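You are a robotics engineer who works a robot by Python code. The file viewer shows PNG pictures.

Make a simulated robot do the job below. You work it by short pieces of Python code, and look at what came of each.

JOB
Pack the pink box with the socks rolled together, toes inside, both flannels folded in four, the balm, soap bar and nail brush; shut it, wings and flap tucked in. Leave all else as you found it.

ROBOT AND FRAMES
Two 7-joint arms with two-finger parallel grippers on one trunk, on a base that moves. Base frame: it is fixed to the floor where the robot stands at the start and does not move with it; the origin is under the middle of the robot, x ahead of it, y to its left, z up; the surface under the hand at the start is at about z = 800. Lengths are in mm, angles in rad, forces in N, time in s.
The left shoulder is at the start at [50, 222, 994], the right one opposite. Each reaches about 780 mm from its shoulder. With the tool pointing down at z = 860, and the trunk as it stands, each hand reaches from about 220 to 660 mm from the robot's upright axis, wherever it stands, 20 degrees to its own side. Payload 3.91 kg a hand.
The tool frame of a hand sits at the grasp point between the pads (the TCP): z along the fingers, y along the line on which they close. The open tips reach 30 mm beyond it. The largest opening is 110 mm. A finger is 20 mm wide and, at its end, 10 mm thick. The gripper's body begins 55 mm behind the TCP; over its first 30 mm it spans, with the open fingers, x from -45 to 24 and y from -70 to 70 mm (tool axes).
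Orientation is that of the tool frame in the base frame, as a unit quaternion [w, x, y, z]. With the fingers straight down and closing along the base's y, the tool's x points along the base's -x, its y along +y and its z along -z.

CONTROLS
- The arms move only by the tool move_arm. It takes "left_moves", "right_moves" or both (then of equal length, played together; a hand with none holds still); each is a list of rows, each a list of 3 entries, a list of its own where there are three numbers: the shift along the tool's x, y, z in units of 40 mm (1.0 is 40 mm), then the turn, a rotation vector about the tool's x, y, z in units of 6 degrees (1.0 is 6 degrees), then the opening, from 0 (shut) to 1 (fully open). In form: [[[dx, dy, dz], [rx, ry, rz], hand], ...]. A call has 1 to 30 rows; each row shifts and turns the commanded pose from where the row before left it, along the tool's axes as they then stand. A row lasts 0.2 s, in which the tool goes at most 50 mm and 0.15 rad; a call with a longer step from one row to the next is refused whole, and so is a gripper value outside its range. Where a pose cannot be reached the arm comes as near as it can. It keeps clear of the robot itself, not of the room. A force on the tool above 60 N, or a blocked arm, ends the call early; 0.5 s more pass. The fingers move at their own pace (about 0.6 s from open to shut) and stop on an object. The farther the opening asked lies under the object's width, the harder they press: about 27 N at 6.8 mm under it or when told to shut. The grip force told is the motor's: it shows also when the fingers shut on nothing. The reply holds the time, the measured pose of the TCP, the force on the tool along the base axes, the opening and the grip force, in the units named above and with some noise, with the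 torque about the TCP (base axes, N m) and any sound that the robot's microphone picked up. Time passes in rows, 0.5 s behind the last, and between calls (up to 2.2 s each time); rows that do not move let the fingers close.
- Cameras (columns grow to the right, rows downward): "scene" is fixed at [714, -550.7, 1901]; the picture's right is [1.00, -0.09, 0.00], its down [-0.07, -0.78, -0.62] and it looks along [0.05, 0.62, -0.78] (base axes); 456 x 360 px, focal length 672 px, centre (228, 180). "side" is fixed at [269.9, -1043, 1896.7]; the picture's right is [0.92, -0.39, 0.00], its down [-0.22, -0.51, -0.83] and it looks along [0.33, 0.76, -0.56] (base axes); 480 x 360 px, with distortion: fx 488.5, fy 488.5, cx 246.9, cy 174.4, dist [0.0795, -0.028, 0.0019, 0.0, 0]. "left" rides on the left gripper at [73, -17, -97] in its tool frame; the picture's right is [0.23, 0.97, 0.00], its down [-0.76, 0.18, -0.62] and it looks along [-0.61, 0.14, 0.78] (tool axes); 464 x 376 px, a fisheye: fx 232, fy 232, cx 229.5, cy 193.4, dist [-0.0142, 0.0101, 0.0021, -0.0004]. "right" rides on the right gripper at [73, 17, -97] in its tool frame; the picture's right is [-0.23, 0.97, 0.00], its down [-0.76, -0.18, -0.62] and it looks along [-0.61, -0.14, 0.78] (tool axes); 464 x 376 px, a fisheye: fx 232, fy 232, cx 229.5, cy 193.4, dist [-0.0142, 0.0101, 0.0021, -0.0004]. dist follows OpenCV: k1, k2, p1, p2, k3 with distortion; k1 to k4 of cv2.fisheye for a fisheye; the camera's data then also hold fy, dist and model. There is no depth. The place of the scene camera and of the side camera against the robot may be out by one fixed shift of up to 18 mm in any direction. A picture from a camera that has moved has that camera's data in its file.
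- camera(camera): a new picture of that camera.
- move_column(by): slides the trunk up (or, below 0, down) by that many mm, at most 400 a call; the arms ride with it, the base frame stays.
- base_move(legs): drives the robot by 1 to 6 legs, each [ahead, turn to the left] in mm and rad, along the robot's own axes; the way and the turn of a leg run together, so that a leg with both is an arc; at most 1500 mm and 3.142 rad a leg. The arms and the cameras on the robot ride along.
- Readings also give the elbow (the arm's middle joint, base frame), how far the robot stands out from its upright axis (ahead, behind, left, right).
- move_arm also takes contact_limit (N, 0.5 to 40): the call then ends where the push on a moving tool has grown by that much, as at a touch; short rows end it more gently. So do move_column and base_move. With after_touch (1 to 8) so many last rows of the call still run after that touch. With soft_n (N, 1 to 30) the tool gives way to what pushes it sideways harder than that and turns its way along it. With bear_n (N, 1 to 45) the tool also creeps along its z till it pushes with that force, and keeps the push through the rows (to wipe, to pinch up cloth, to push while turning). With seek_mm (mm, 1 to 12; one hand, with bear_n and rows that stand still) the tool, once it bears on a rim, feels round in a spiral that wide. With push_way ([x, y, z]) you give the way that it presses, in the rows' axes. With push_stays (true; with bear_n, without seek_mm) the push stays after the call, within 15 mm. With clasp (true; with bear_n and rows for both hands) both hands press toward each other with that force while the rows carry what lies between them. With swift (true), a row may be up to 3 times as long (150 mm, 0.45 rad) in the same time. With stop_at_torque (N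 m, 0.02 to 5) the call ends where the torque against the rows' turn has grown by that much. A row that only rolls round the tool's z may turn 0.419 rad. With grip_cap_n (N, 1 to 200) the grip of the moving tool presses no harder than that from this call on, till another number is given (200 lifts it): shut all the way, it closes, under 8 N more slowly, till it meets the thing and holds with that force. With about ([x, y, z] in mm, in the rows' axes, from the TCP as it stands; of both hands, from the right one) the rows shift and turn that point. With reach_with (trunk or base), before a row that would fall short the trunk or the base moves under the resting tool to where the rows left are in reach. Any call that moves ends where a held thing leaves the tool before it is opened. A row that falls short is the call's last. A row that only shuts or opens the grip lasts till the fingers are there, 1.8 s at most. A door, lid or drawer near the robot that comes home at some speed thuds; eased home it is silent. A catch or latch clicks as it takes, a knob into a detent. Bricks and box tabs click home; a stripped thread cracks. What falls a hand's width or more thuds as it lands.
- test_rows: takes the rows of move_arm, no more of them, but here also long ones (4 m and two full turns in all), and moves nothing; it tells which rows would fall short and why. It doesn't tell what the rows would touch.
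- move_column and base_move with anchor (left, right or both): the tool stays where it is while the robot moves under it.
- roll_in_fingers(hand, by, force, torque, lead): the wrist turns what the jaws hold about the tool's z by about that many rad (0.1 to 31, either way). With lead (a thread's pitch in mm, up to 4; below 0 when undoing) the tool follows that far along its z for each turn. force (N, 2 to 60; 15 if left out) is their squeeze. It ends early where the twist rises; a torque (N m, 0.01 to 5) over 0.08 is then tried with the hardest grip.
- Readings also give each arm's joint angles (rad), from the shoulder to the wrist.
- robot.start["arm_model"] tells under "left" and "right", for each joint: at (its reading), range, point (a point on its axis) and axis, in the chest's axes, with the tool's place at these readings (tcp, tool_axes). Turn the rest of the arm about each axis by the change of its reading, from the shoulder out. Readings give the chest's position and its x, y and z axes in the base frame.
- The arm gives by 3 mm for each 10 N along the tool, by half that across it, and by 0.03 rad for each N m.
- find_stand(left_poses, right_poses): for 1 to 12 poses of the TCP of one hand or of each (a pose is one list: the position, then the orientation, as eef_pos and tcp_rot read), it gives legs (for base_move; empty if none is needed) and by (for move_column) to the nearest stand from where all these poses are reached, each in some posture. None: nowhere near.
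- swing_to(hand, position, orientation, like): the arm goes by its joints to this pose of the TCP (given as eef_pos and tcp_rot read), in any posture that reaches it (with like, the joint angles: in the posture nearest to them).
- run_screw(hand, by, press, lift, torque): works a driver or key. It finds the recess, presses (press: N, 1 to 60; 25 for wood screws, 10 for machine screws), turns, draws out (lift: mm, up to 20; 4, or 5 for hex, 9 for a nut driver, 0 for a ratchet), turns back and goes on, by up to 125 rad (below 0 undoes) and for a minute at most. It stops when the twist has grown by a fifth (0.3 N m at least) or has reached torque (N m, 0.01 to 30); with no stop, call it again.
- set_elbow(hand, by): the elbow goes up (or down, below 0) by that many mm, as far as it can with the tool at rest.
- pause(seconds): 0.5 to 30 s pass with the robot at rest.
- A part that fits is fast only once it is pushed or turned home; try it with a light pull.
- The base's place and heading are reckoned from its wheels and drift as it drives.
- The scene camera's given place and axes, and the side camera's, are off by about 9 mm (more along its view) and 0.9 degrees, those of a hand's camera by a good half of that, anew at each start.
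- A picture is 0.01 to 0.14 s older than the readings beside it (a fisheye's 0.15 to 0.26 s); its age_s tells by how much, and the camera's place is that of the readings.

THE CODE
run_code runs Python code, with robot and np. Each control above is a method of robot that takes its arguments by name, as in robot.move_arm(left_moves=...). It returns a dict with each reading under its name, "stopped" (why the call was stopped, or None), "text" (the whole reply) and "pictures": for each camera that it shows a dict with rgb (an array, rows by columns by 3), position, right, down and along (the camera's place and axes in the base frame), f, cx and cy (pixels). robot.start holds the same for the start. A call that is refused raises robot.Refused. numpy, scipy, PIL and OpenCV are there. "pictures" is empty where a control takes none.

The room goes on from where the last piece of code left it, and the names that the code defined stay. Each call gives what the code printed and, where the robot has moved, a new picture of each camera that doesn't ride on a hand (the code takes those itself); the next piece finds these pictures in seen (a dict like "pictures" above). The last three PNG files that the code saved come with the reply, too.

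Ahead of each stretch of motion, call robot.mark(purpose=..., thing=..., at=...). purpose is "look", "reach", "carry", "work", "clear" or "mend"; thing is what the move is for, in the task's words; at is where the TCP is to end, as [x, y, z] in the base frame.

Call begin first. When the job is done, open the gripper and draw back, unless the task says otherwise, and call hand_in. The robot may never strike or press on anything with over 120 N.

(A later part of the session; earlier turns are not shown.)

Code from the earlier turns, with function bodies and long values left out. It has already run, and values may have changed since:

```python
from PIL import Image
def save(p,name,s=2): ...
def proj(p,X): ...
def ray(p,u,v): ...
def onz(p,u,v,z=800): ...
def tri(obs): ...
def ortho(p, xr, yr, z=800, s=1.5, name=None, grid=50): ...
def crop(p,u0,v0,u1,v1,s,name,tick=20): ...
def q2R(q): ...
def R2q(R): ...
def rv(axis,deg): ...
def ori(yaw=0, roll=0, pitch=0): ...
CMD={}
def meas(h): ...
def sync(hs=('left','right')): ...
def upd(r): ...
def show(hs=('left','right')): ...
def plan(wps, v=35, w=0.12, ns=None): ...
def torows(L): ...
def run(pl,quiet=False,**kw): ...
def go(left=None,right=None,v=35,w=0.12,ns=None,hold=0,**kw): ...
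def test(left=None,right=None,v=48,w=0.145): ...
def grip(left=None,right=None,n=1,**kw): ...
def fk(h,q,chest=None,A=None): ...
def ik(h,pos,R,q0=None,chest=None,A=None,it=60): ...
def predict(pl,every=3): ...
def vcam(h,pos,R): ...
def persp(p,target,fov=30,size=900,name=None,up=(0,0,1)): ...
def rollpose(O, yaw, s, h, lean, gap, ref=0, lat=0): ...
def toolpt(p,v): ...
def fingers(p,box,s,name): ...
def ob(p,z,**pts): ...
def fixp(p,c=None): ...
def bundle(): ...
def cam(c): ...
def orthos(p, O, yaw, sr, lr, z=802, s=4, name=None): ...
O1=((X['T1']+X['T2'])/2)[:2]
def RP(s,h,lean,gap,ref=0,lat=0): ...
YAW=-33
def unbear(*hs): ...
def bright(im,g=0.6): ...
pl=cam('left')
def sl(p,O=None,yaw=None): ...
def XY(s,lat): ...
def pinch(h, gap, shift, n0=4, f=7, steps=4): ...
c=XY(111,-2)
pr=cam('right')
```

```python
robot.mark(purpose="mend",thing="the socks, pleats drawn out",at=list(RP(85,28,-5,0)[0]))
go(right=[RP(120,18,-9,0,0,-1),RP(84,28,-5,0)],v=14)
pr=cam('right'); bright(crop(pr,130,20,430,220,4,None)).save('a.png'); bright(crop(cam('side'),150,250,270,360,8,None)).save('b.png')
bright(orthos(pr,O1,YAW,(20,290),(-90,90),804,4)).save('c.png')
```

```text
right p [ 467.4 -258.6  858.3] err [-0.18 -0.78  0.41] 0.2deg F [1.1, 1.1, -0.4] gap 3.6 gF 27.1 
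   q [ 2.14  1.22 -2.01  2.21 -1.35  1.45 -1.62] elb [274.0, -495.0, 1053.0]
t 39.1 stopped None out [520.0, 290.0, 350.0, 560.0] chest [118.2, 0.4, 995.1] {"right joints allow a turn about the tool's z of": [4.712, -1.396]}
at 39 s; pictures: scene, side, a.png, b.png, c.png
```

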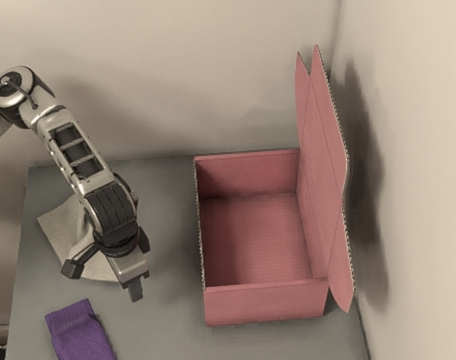

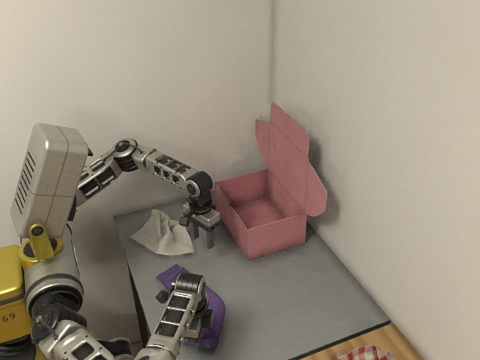

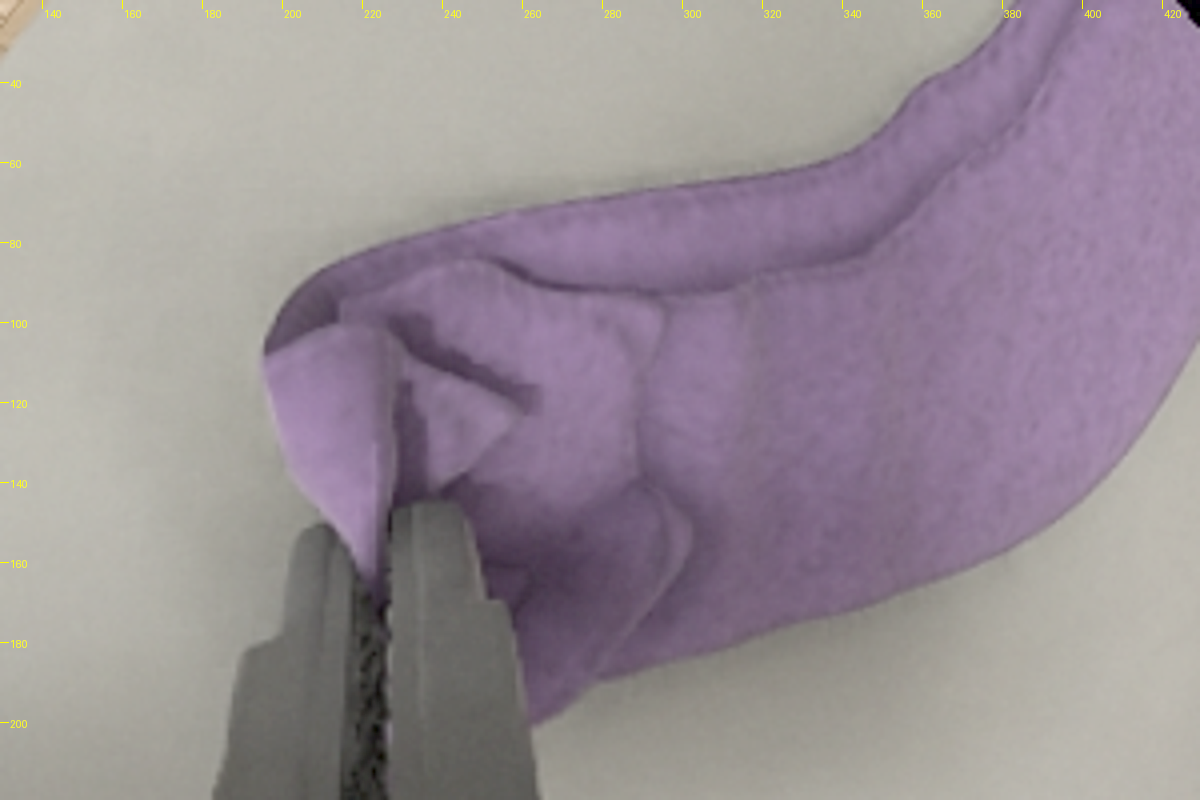

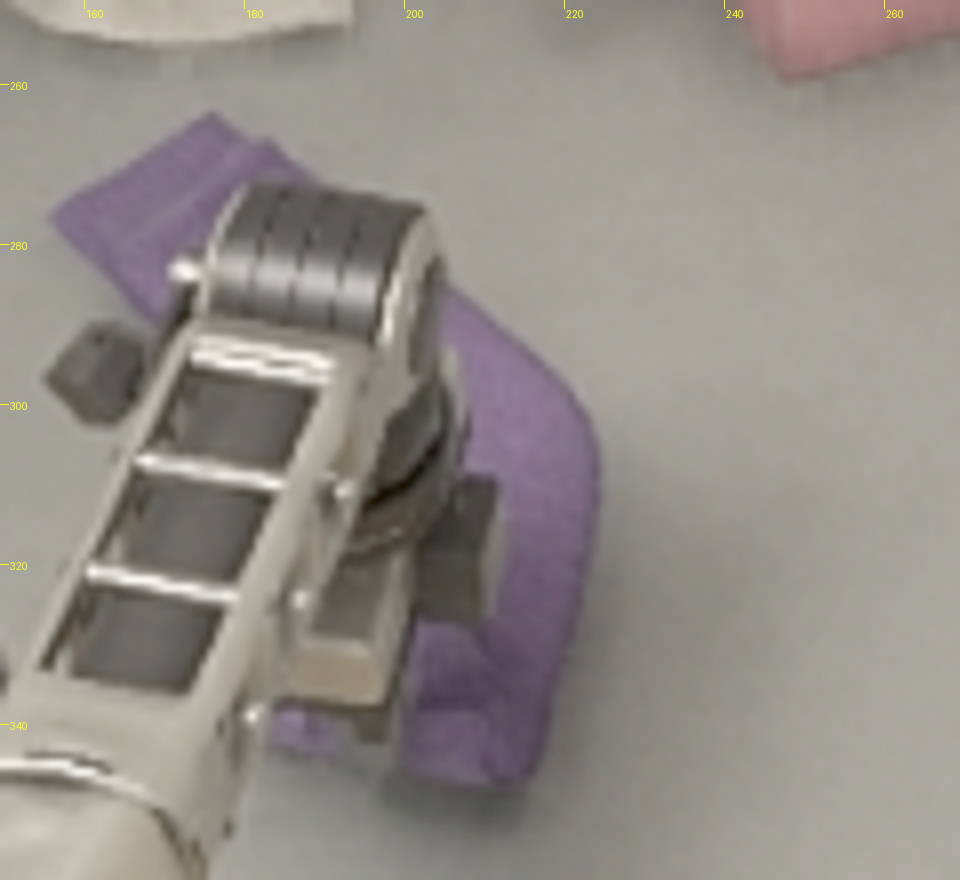

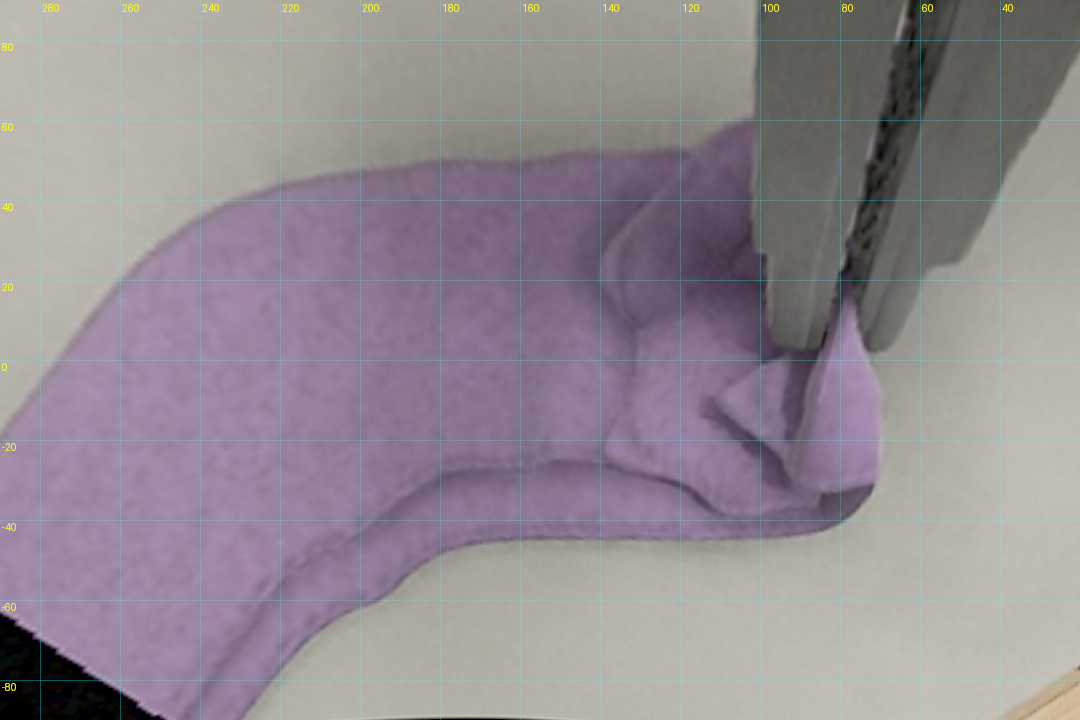

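```python
robot.mark(purpose="work",thing="roll the socks from the toes",at=list(RP(140,21,42,0)[0]))
go(right=[RP(100,48,3,0),RP(126,60,18,0),RP(143,42,34,0),RP(141,22,42,0)],v=14,w=0.1)
pr=cam('right'); bright(crop(pr,110,40,350,240,5,None)).save('a.png'); bright(crop(cam('side'),150,270,270,360,8,None)).save('b.png')
```

```text
right p [ 510.9 -191.3  844.7] err [-0.08 -0.31  0.41] 0.1deg F [2.2, 1.0, 0.4] gap 3.6 gF 26.9 
   q [ 1.96  0.36 -2.13  1.61 -1.14  1.9  -1.49] elb [436.0, -311.0, 1092.0]
t 41.5 stopped None out [520.0, 290.0, 350.0, 380.0] chest [118.3, 0.5, 994.9] {"right joints allow a turn about the tool's z of": [4.712, -1.571]}
at 41 s; pictures: scene, side, a.png, b.png
```

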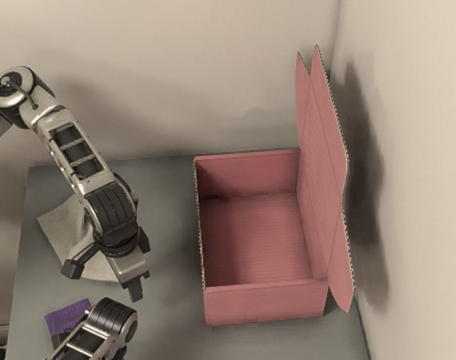

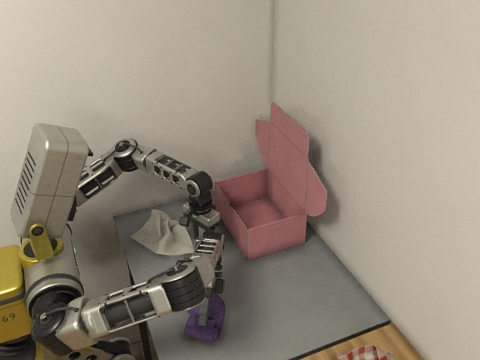

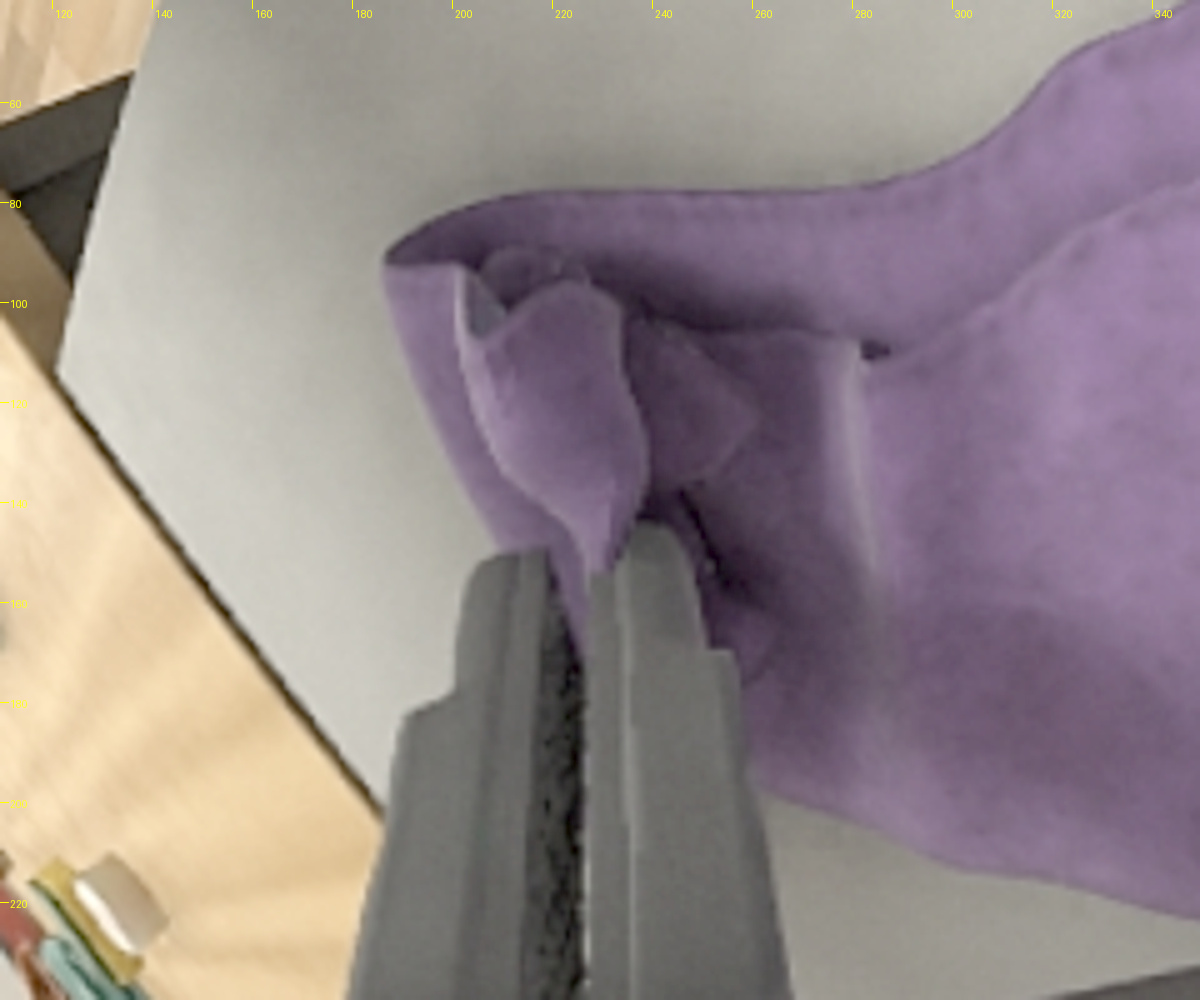

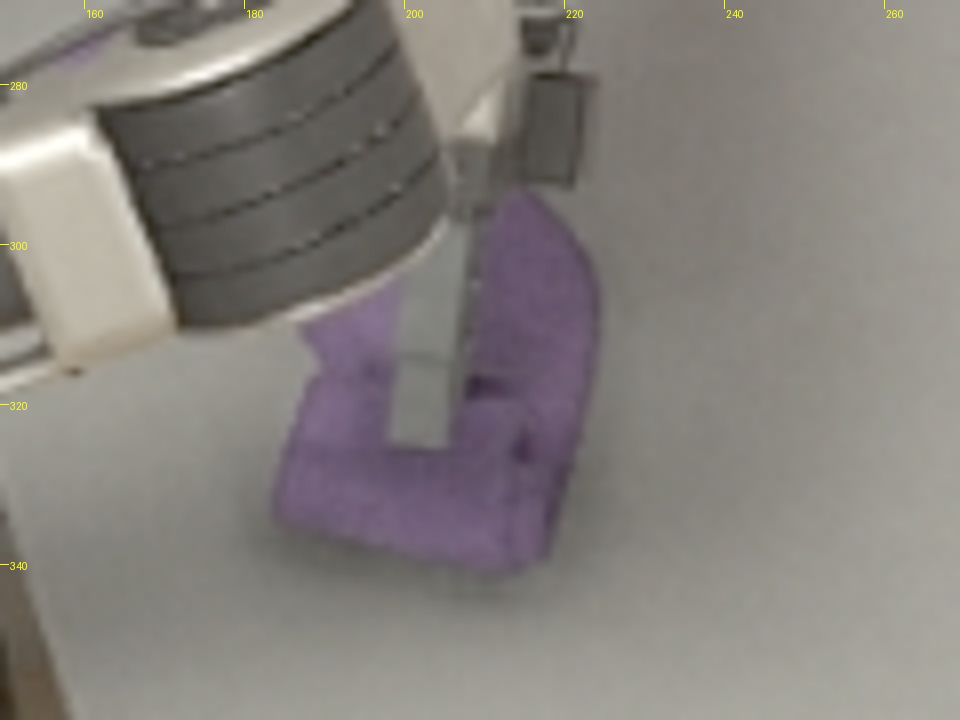

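```python
robot.mark(purpose="clear",thing="the sock roll's second turn",at=list(RP(130,62,0,50)[0]))
go(right=[RP(142.5,21.5,42,20,1),RP(142.5,21.5,42,22,1),RP(160,46,38,28,1),RP(130,66,0,50)],ns=[1,1,3,5])
pr=cam('right'); bright(crop(pr,110,20,350,200,5,None)).save('a.png'); bright(crop(cam('side'),150,270,270,360,8,None)).save('b.png')
bright(orthos(pr,O1,YAW,(40,310),(-90,90),812,4)).save('c.png')
```

```text
right p [ 494.  -217.3  896.9] err [-0.06 -0.25  0.9 ] 0.3deg F [1.5, -0.3, -0.1] gap 49.6 gF 0.1 
   q [ 2.15  0.96 -1.94  2.05 -1.23  1.53 -1.54] elb [328.0, -454.0, 1092.0]
t 43.9 stopped None out [520.0, 290.0, 350.0, 520.0] chest [118.2, 0.5, 995.1] {"right joints allow a turn about the tool's z of": [4.712, -1.396]}
at 44 s; pictures: scene, side, a.png, b.png, c.png
```

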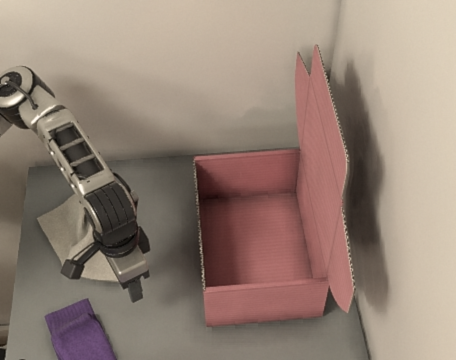

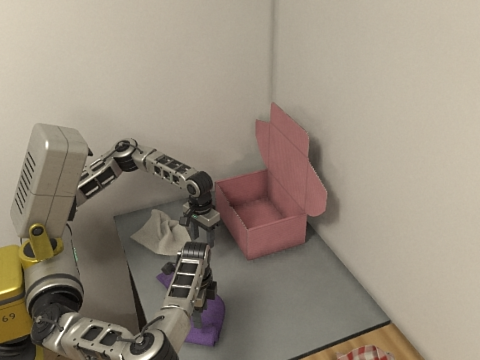

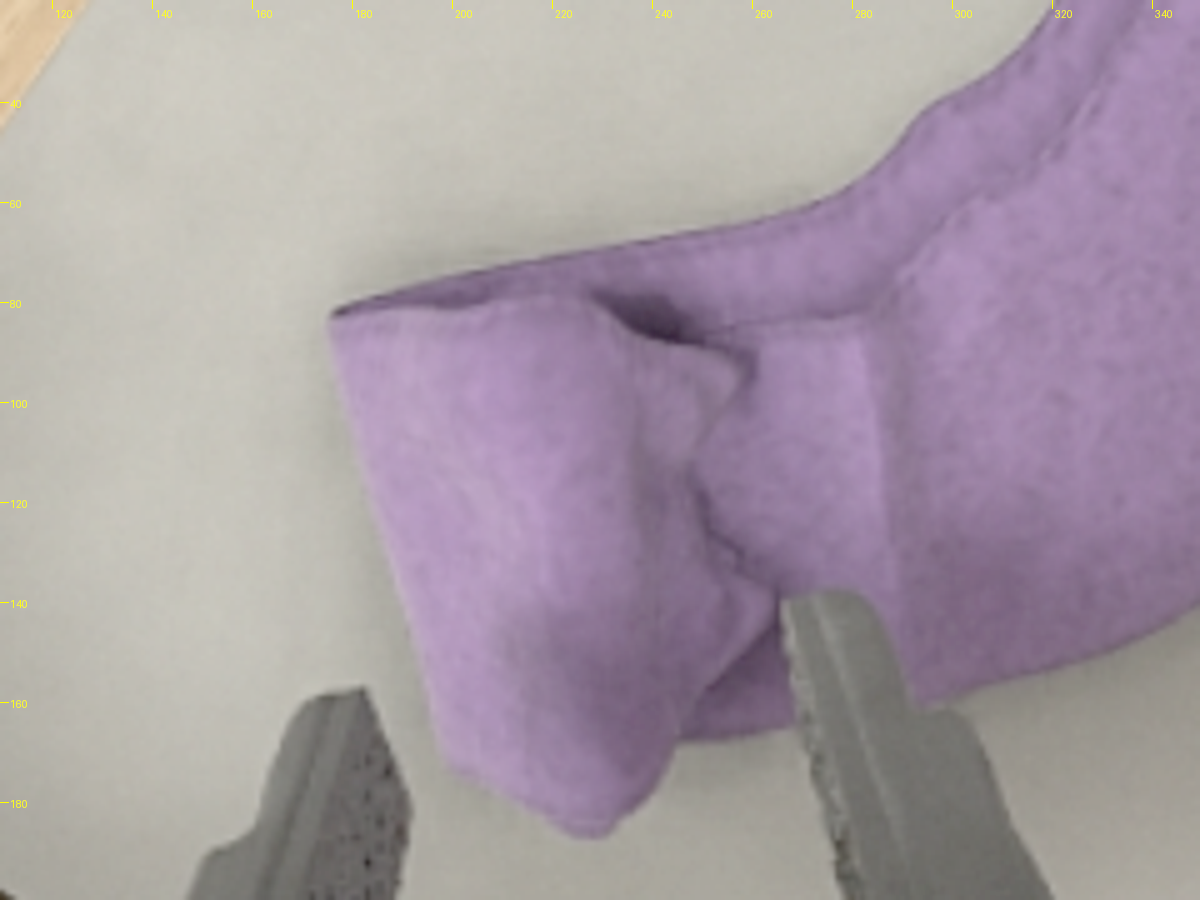

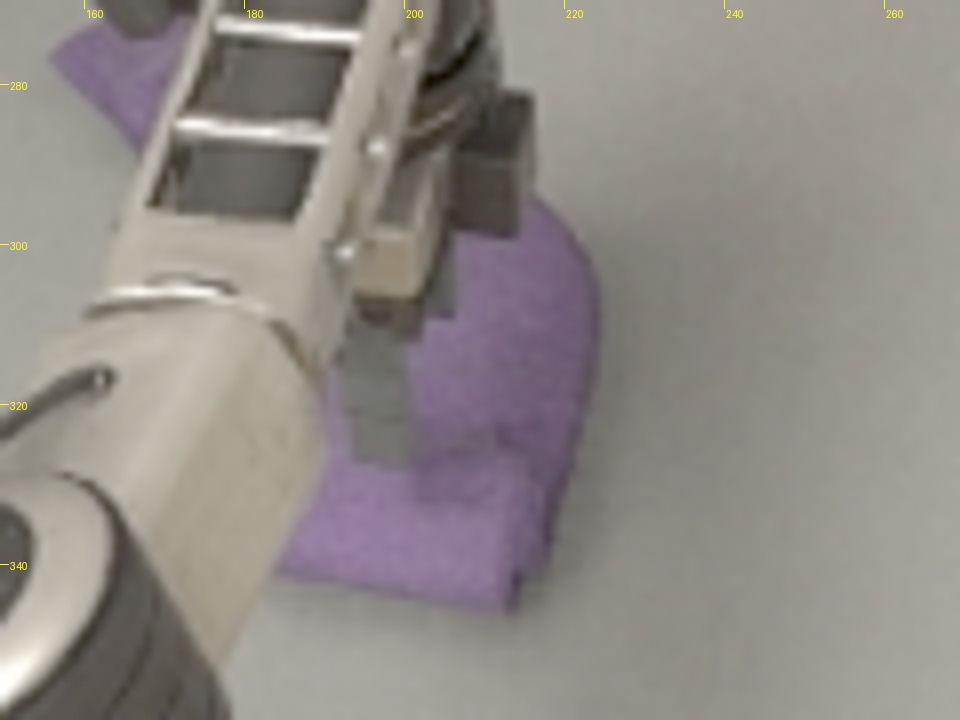

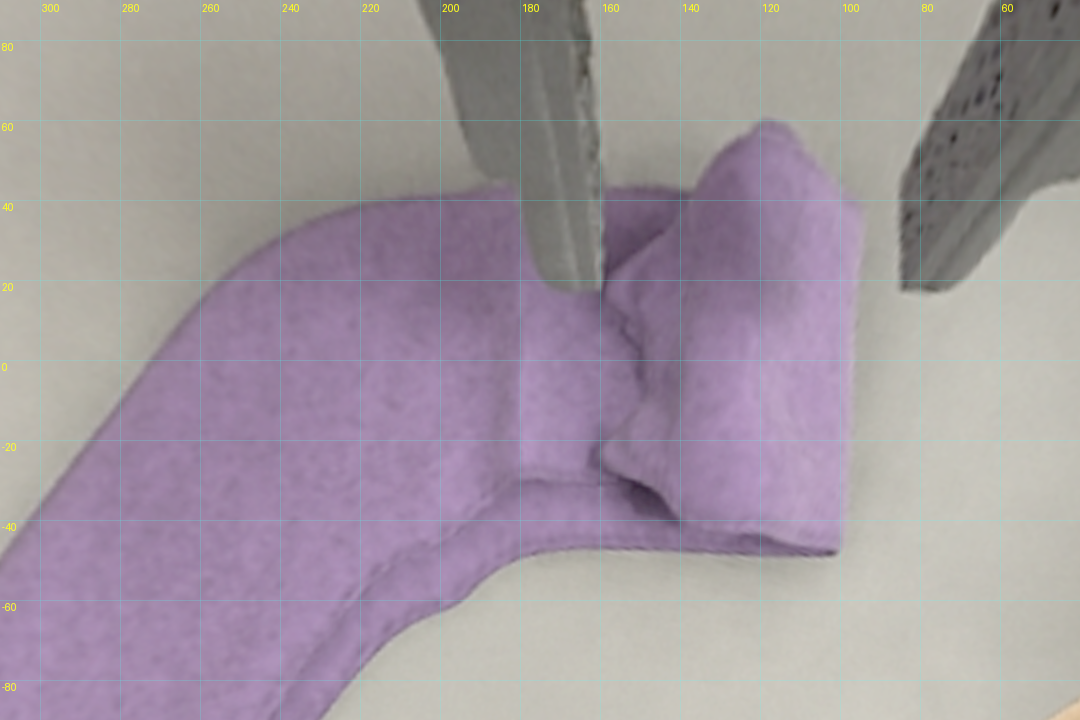

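```python
sync(['right'])
c=XY(93,-4)
robot.mark(purpose="work",thing="roll the socks from the toes",at=list(RP(176,23,42,0)[0]))
go(right=[rollpose(c,-36,0,28,-10,36,-1),rollpose(c,-36,0,6,-10,36,-1)],v=18)
pinch('right',36,13)
pr=cam('right'); bright(crop(pr,110,40,350,220,5,None)).save('a.png')
```

```text
right p [ 477.  -236.4  839.1] err [-0.91 -0.63  0.43] 0.4deg F [1.1, 0.2, 1.6] gap 35.6 gF 0.2 
   q [ 2.08  1.19 -2.02  2.23 -1.42  1.31 -1.52] elb [284.0, -491.0, 1050.0]
t 45.1 stopped None out [520.0, 290.0, 350.0, 560.0] chest [118.0, 0.4, 994.9] {"right joints allow a turn about the tool's z of": [4.538, -1.396]}
right p [ 485.3 -225.6  839. ] err [0. 0. 0.] 0.0deg F [-0.2, -0.8, 7.0] gap 5.0 gF 17.1 
   q [ 2.06  1.14 -2.01  2.2  -1.42  1.29 -1.49] elb [297.0, -484.0, 1054.0]
t 47.6 stopped None out [520.0, 290.0, 350.0, 550.0] chest [117.9, 0.4, 994.8] {'left_mean force': [-1.02, 0.18, 0.05], 'right_mean force': [-0.33, -0.71, 7.24], "right joints allow a turn about the tool's z of": [4.538, -1.396]}
at 48 s; pictures: scene, side, a.png
```

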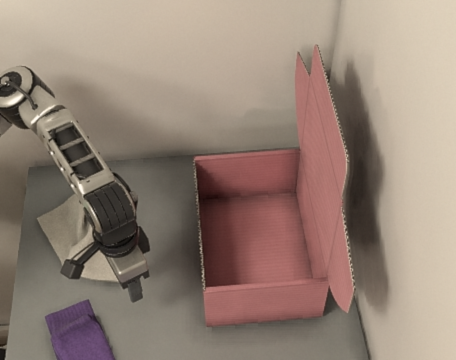

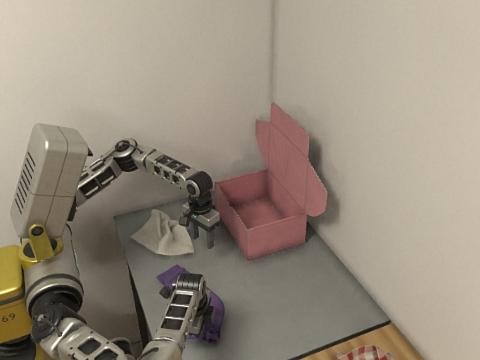

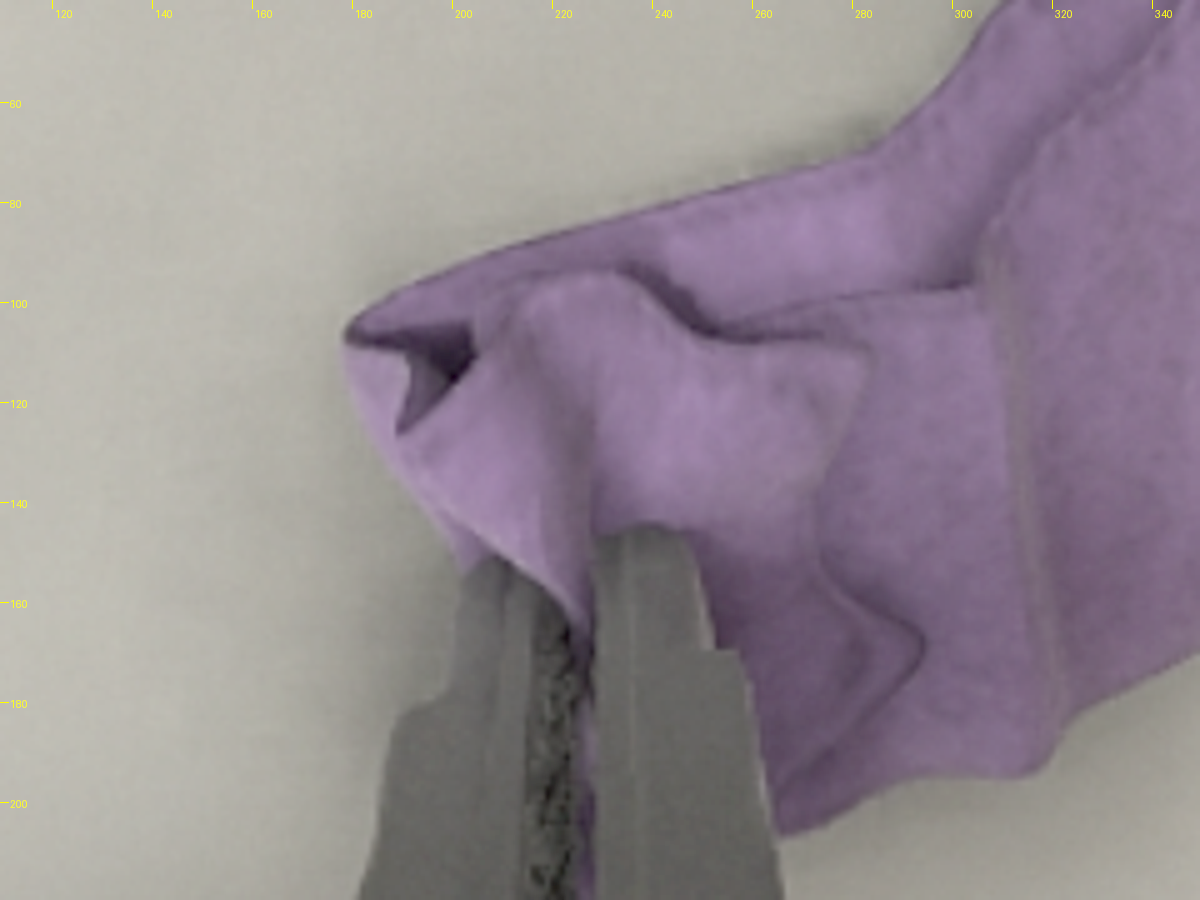

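```python
go(right=[RP(124,26,-5,0,0,-3),RP(137,46,8,0,0,-2),RP(160,43,25,0,0,-1),RP(178,32,37,0),RP(185,23,42,0)],v=14,w=0.1)
pr=cam('right'); bright(crop(pr,110,40,350,240,5,None)).save('a.png'); bright(crop(cam('side'),150,270,270,360,8,None)).save('b.png')
```

```text
right p [ 531.5 -159.   852.2] err [-3.44 -4.91  6.91] 2.9deg F [1.5, 1.1, 0.6] gap 4.0 gF 27.2 
   q [ 1.94  0.27 -2.09  1.48 -1.12  1.9  -1.53] elb [443.0, -285.0, 1090.0]
t 50.1 stopped None out [530.0, 290.0, 350.0, 360.0] chest [118.1, 0.4, 994.5] {'right hand out of reach, approached as far as the arm can': 'row 10 (row 10: the arm would meet the other arm; short by 9.0 mm and 0.052 rad)', "right joints allow a turn about the tool's z of": [4.712, -1.396]}
at 50 s; pictures: scene, side, a.png, b.png
```

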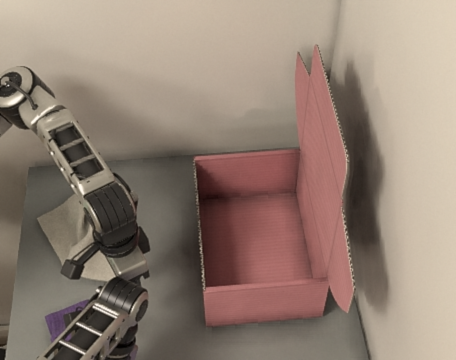

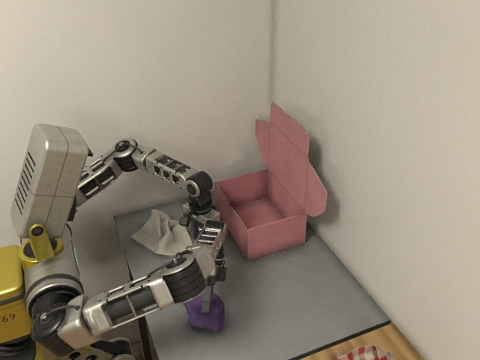

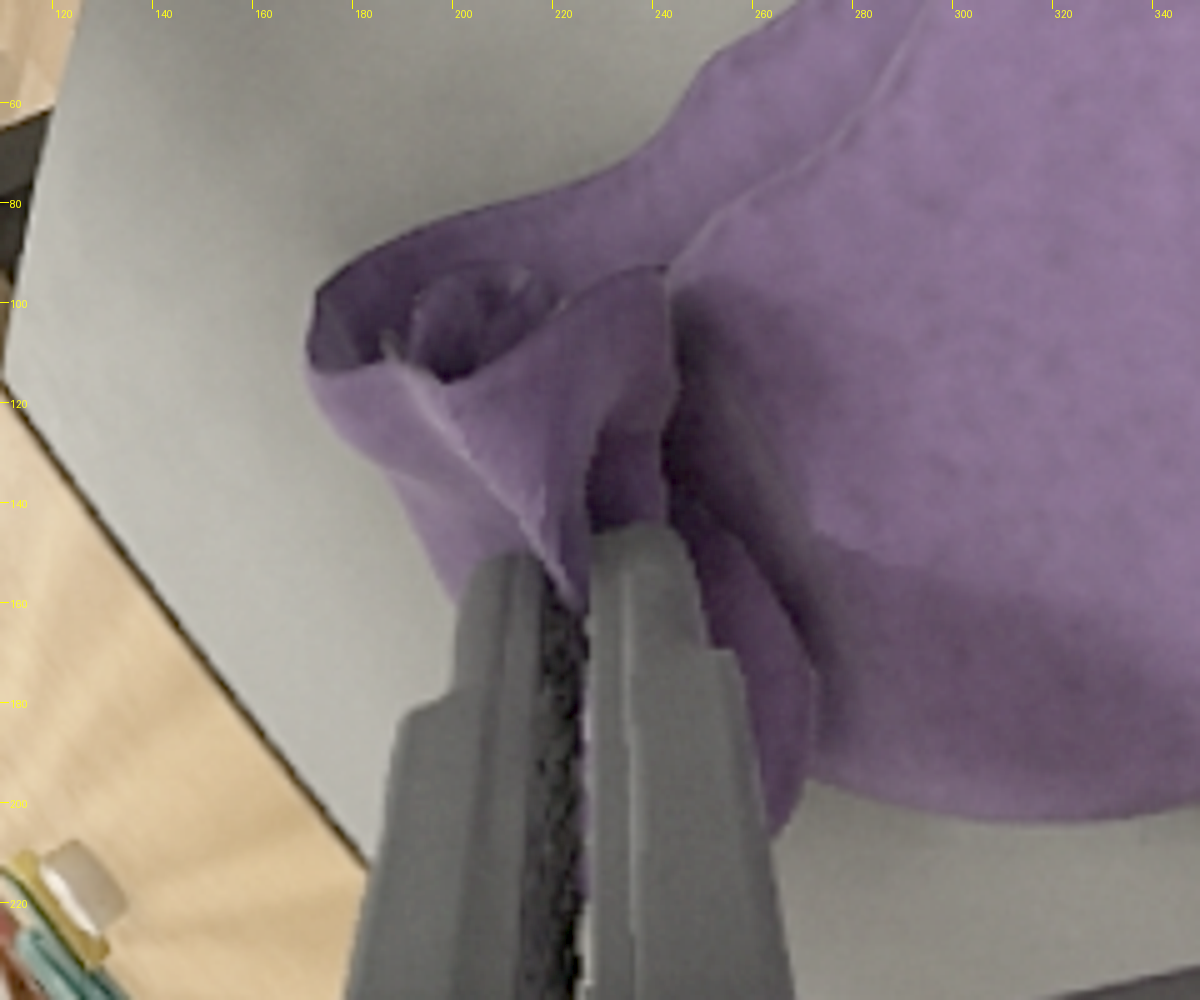

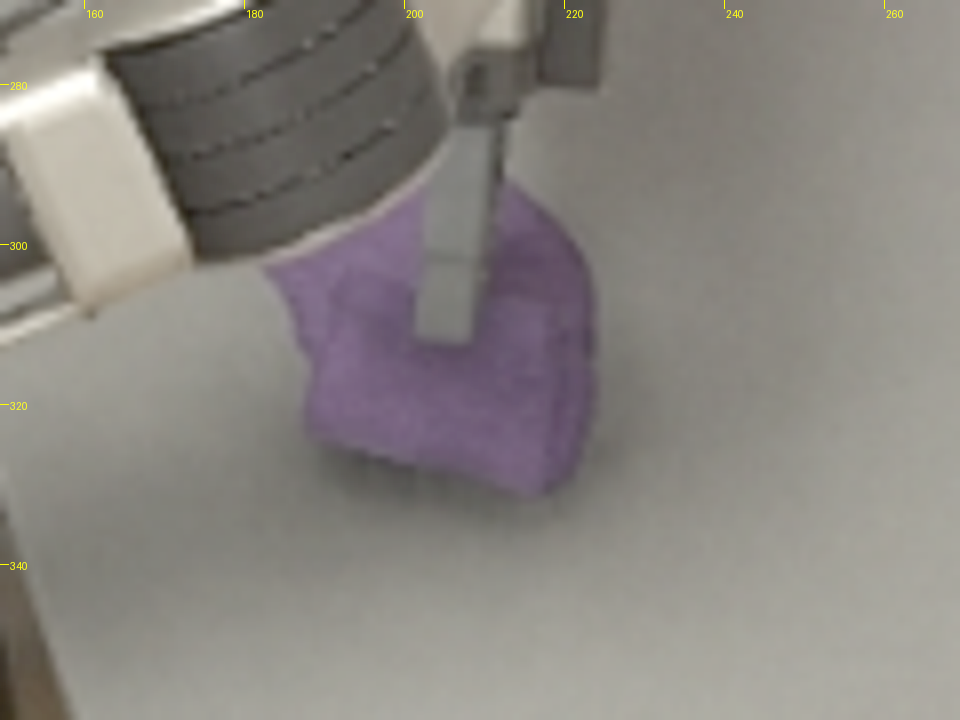

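```python
predict(plan({'left':[([650,190,1010],ori(15),0.5)]}),2)
predict(plan({'left':[([660,220,1010],ori(15),0.5)]}),10)
print(sl(meas('right')[0]+30*meas('right')[1][:,2]), meas('right')[0]+30*meas('right')[1][:,2])
```

```text
left 0 q [ 1.94  0.28 -1.75  1.41  1.93 -1.57  1.53] e 0.000 elb [ 441.  287. 1095.] wr [ 591.   40. 1099.]
left 2 q [ 1.98  0.38 -1.73  1.35  1.94 -1.65  1.33] e 0.000 elb [ 430.  314. 1104.] wr [ 611.   90. 1133.]
left 4 q [ 2.01  0.44 -1.72  1.24  1.94 -1.74  1.12] e 0.000 elb [ 421.  331. 1111.] wr [ 630.  140. 1166.]
left 6 q [ 2.05  0.46 -1.72  1.06  1.92 -1.83  0.88] e 0.000 elb [ 415.  336. 1119.] wr [ 650.  190. 1200.]
left 0 q [ 1.94  0.28 -1.75  1.41  1.93 -1.57  1.53] e 0.000 elb [ 441.  287. 1095.] wr [ 591.   40. 1099.]
left 7 q [ 2.04  0.48 -1.73  1.    1.89 -1.85  0.79] e 0.000 elb [ 413.  343. 1116.] wr [ 660.  220. 1200.]
(np.float64(180.14933499532947), np.float64(-0.3325971840116989)) [ 521.09 -174.81  828.92]
at 50 s; pictures: none, as the robot has not moved
```

```python
predict(plan({'left':[([700,150,1000],ori(15,0,5),0.5)]}),2)
sync(['left'])
robot.mark(purpose="clear",thing="room for rolling the socks",at=[700,150,1000])
go(left=[([640,90,975],ori(20),0.5),([700,150,1000],ori(15,0,5),0.5)],v=35)
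show()
```

```text
left 0 q [ 1.94  0.28 -1.75  1.41  1.93 -1.57  1.53] e 0.000 elb [ 441.  287. 1095.] wr [ 591.   40. 1099.]
left 2 q [ 1.96  0.31 -1.74  1.26  1.91 -1.64  1.31] e 0.000 elb [ 437.  295. 1102.] wr [ 622.   75. 1130.]
left 4 q [ 1.98  0.3  -1.74  1.07  1.89 -1.7   1.07] e 0.000 elb [ 435.  292. 1108.] wr [ 653.  110. 1159.]
left 6 q [ 2.    0.24 -1.74  0.78  1.85 -1.76  0.8 ] e 0.000 elb [ 437.  274. 1113.] wr [ 684.  146. 1189.]
left p [699.7 150.5 999.8] err [-0.3  0.5 -0.2] 0.4deg F [-2.9, -0.3, 1.2] gap 54.8 gF 0.1 
   q [ 1.99  0.24 -1.74  0.78  1.85 -1.76  0.79] elb [438.0, 275.0, 1113.0]
t 51.8 stopped None out [620.0, 290.0, 340.0, 360.0] chest [118.1, 0.4, 995.7] {"left joints allow a turn about the tool's z of": [3.665, -2.269]}
left p [699.7 150.5 999.8] err [-0.3  0.5 -0.2] 0.4deg F [-2.9, -0.3, 1.2] gap 54.8 gF 0.1 
   q [ 1.99  0.24 -1.74  0.78  1.85 -1.76  0.79] elb [438.0, 275.0, 1113.0]
right p [ 531.5 -159.1  852.5] err [-3.44 -5.01  7.21] 3.0deg F [1.7, 1.5, 0.8] gap 4.0 gF 27.2 
   q [ 1.94  0.27 -2.09  1.48 -1.12  1.9  -1.53] elb [443.0, -286.0, 1091.0]
t 51.8 stopped None out [620.0, 290.0, 340.0, 360.0] chest [118.1, 0.4, 995.7] {"left joints allow a turn about the tool's z of": [3.665, -2.269]}
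at 52 s; pictures: scene, side
```

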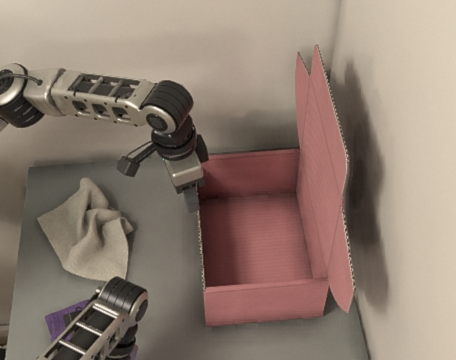

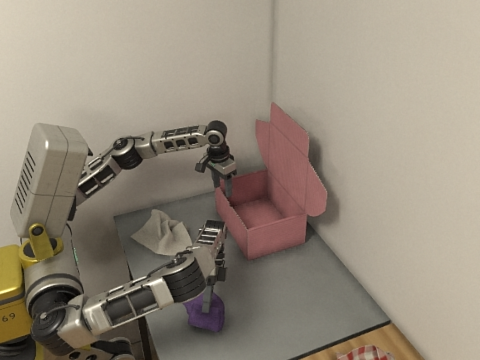

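```python
sync(['right'])
robot.mark(purpose="work",thing="roll the socks from the toes",at=list(RP(197,27,47,0)[0]))
go(right=[RP(190,31,44,0),RP(198,26,47,0)],v=10,w=0.08)
pr=cam('right'); bright(crop(pr,110,40,350,240,5,None)).save('a.png'); bright(crop(cam('side'),150,270,270,360,8,None)).save('b.png')
```

```text
right p [ 543.2 -141.4  846.8] err [0.16 0.22 0.34] 0.5deg F [2.0, 0.1, 0.9] gap 4.0 gF 26.8 
   q [ 1.92  0.1  -2.19  1.29 -1.05  1.97 -1.59] elb [452.0, -236.0, 1084.0]
t 52.7 stopped None out [620.0, 290.0, 340.0, 310.0] chest [118.2, 0.4, 994.1] {"right joints allow a turn about the tool's z of": [4.712, -1.396]}
at 53 s; pictures: scene, side, a.png, b.png
```

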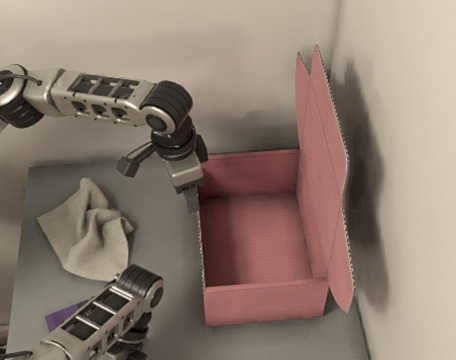

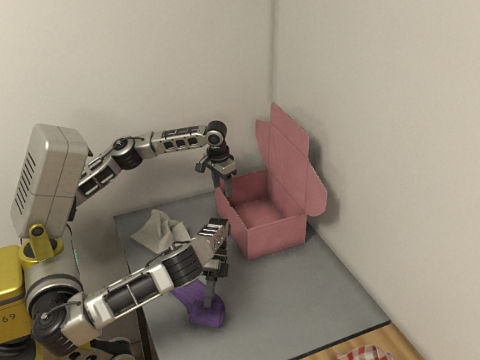

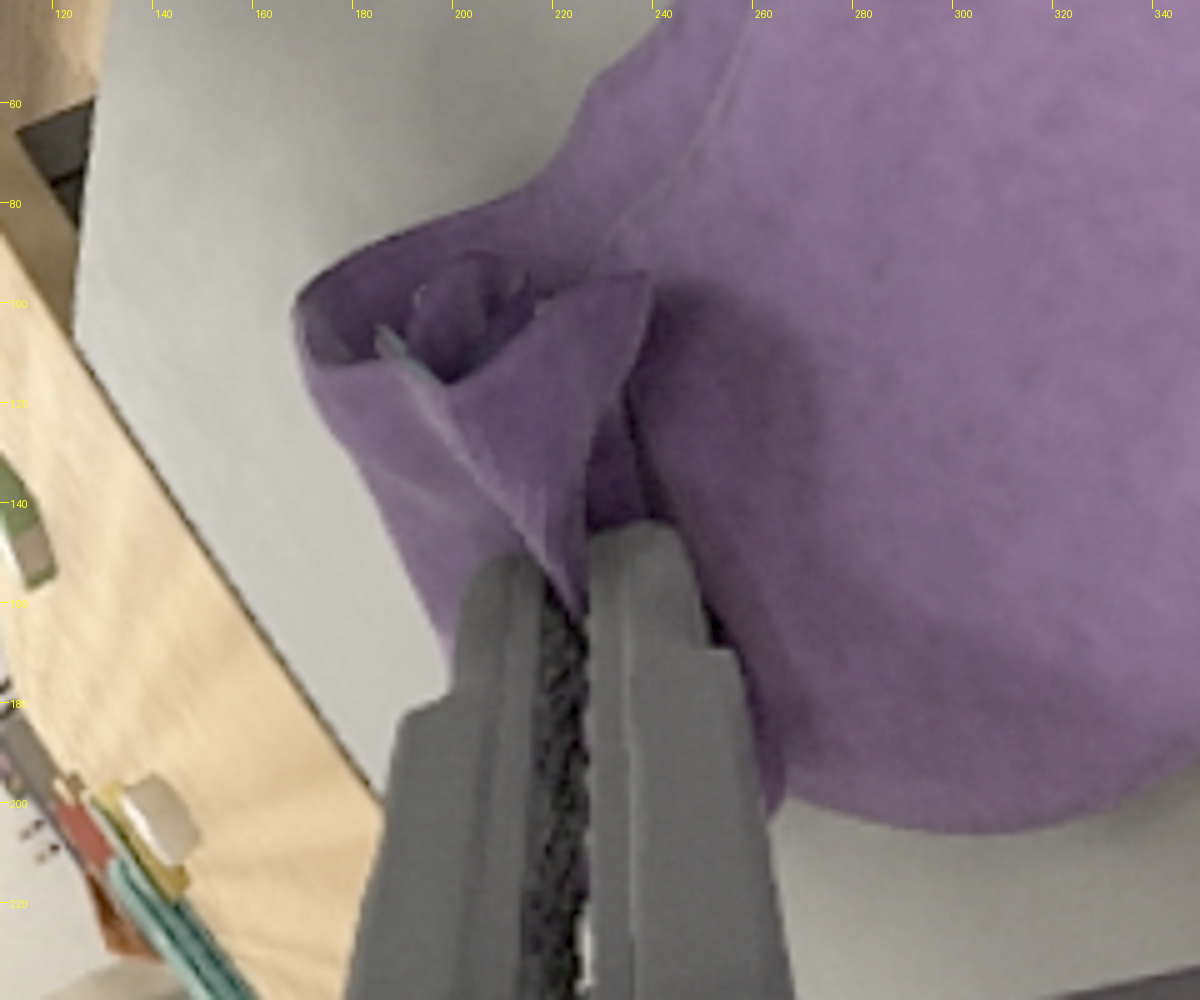

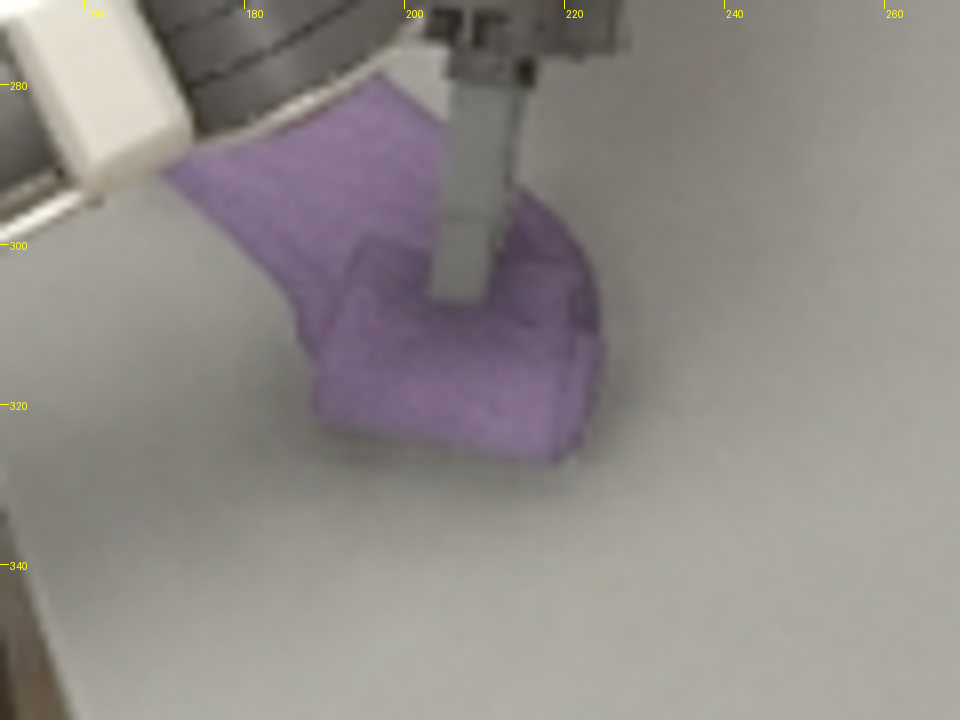

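```python
robot.mark(purpose="clear",thing="the sock roll's third turn",at=list(RP(185,68,0,70)[0]))
go(right=[RP(199.5,25,47,20,1),RP(199.5,25,47,22,1),RP(212,48,38,30,1),RP(185,68,-5,70)],ns=[1,1,3,6])
pr=cam('right'); bright(crop(pr,110,20,350,200,5,None)).save('a.png'); bright(crop(cam('side'),150,250,270,340,8,None)).save('b.png')
bright(orthos(pr,O1,YAW,(90,360),(-120,70),812,4)).save('c.png')
```

```text
right p [ 522.2 -172.6  897.5] err [-0.39  0.51 -0.39] 0.6deg F [0.5, 1.2, 0.8] gap 70.0 gF 0.1 
   q [ 2.16  0.82 -1.97  1.97 -1.2   1.37 -1.51] elb [352.0, -427.0, 1109.0]
t 55.5 stopped None out [620.0, 290.0, 340.0, 500.0] chest [118.2, 0.5, 994.6] {"right joints allow a turn about the tool's z of": [4.712, -1.571]}
at 55 s; pictures: scene, side, a.png, b.png, c.png
```

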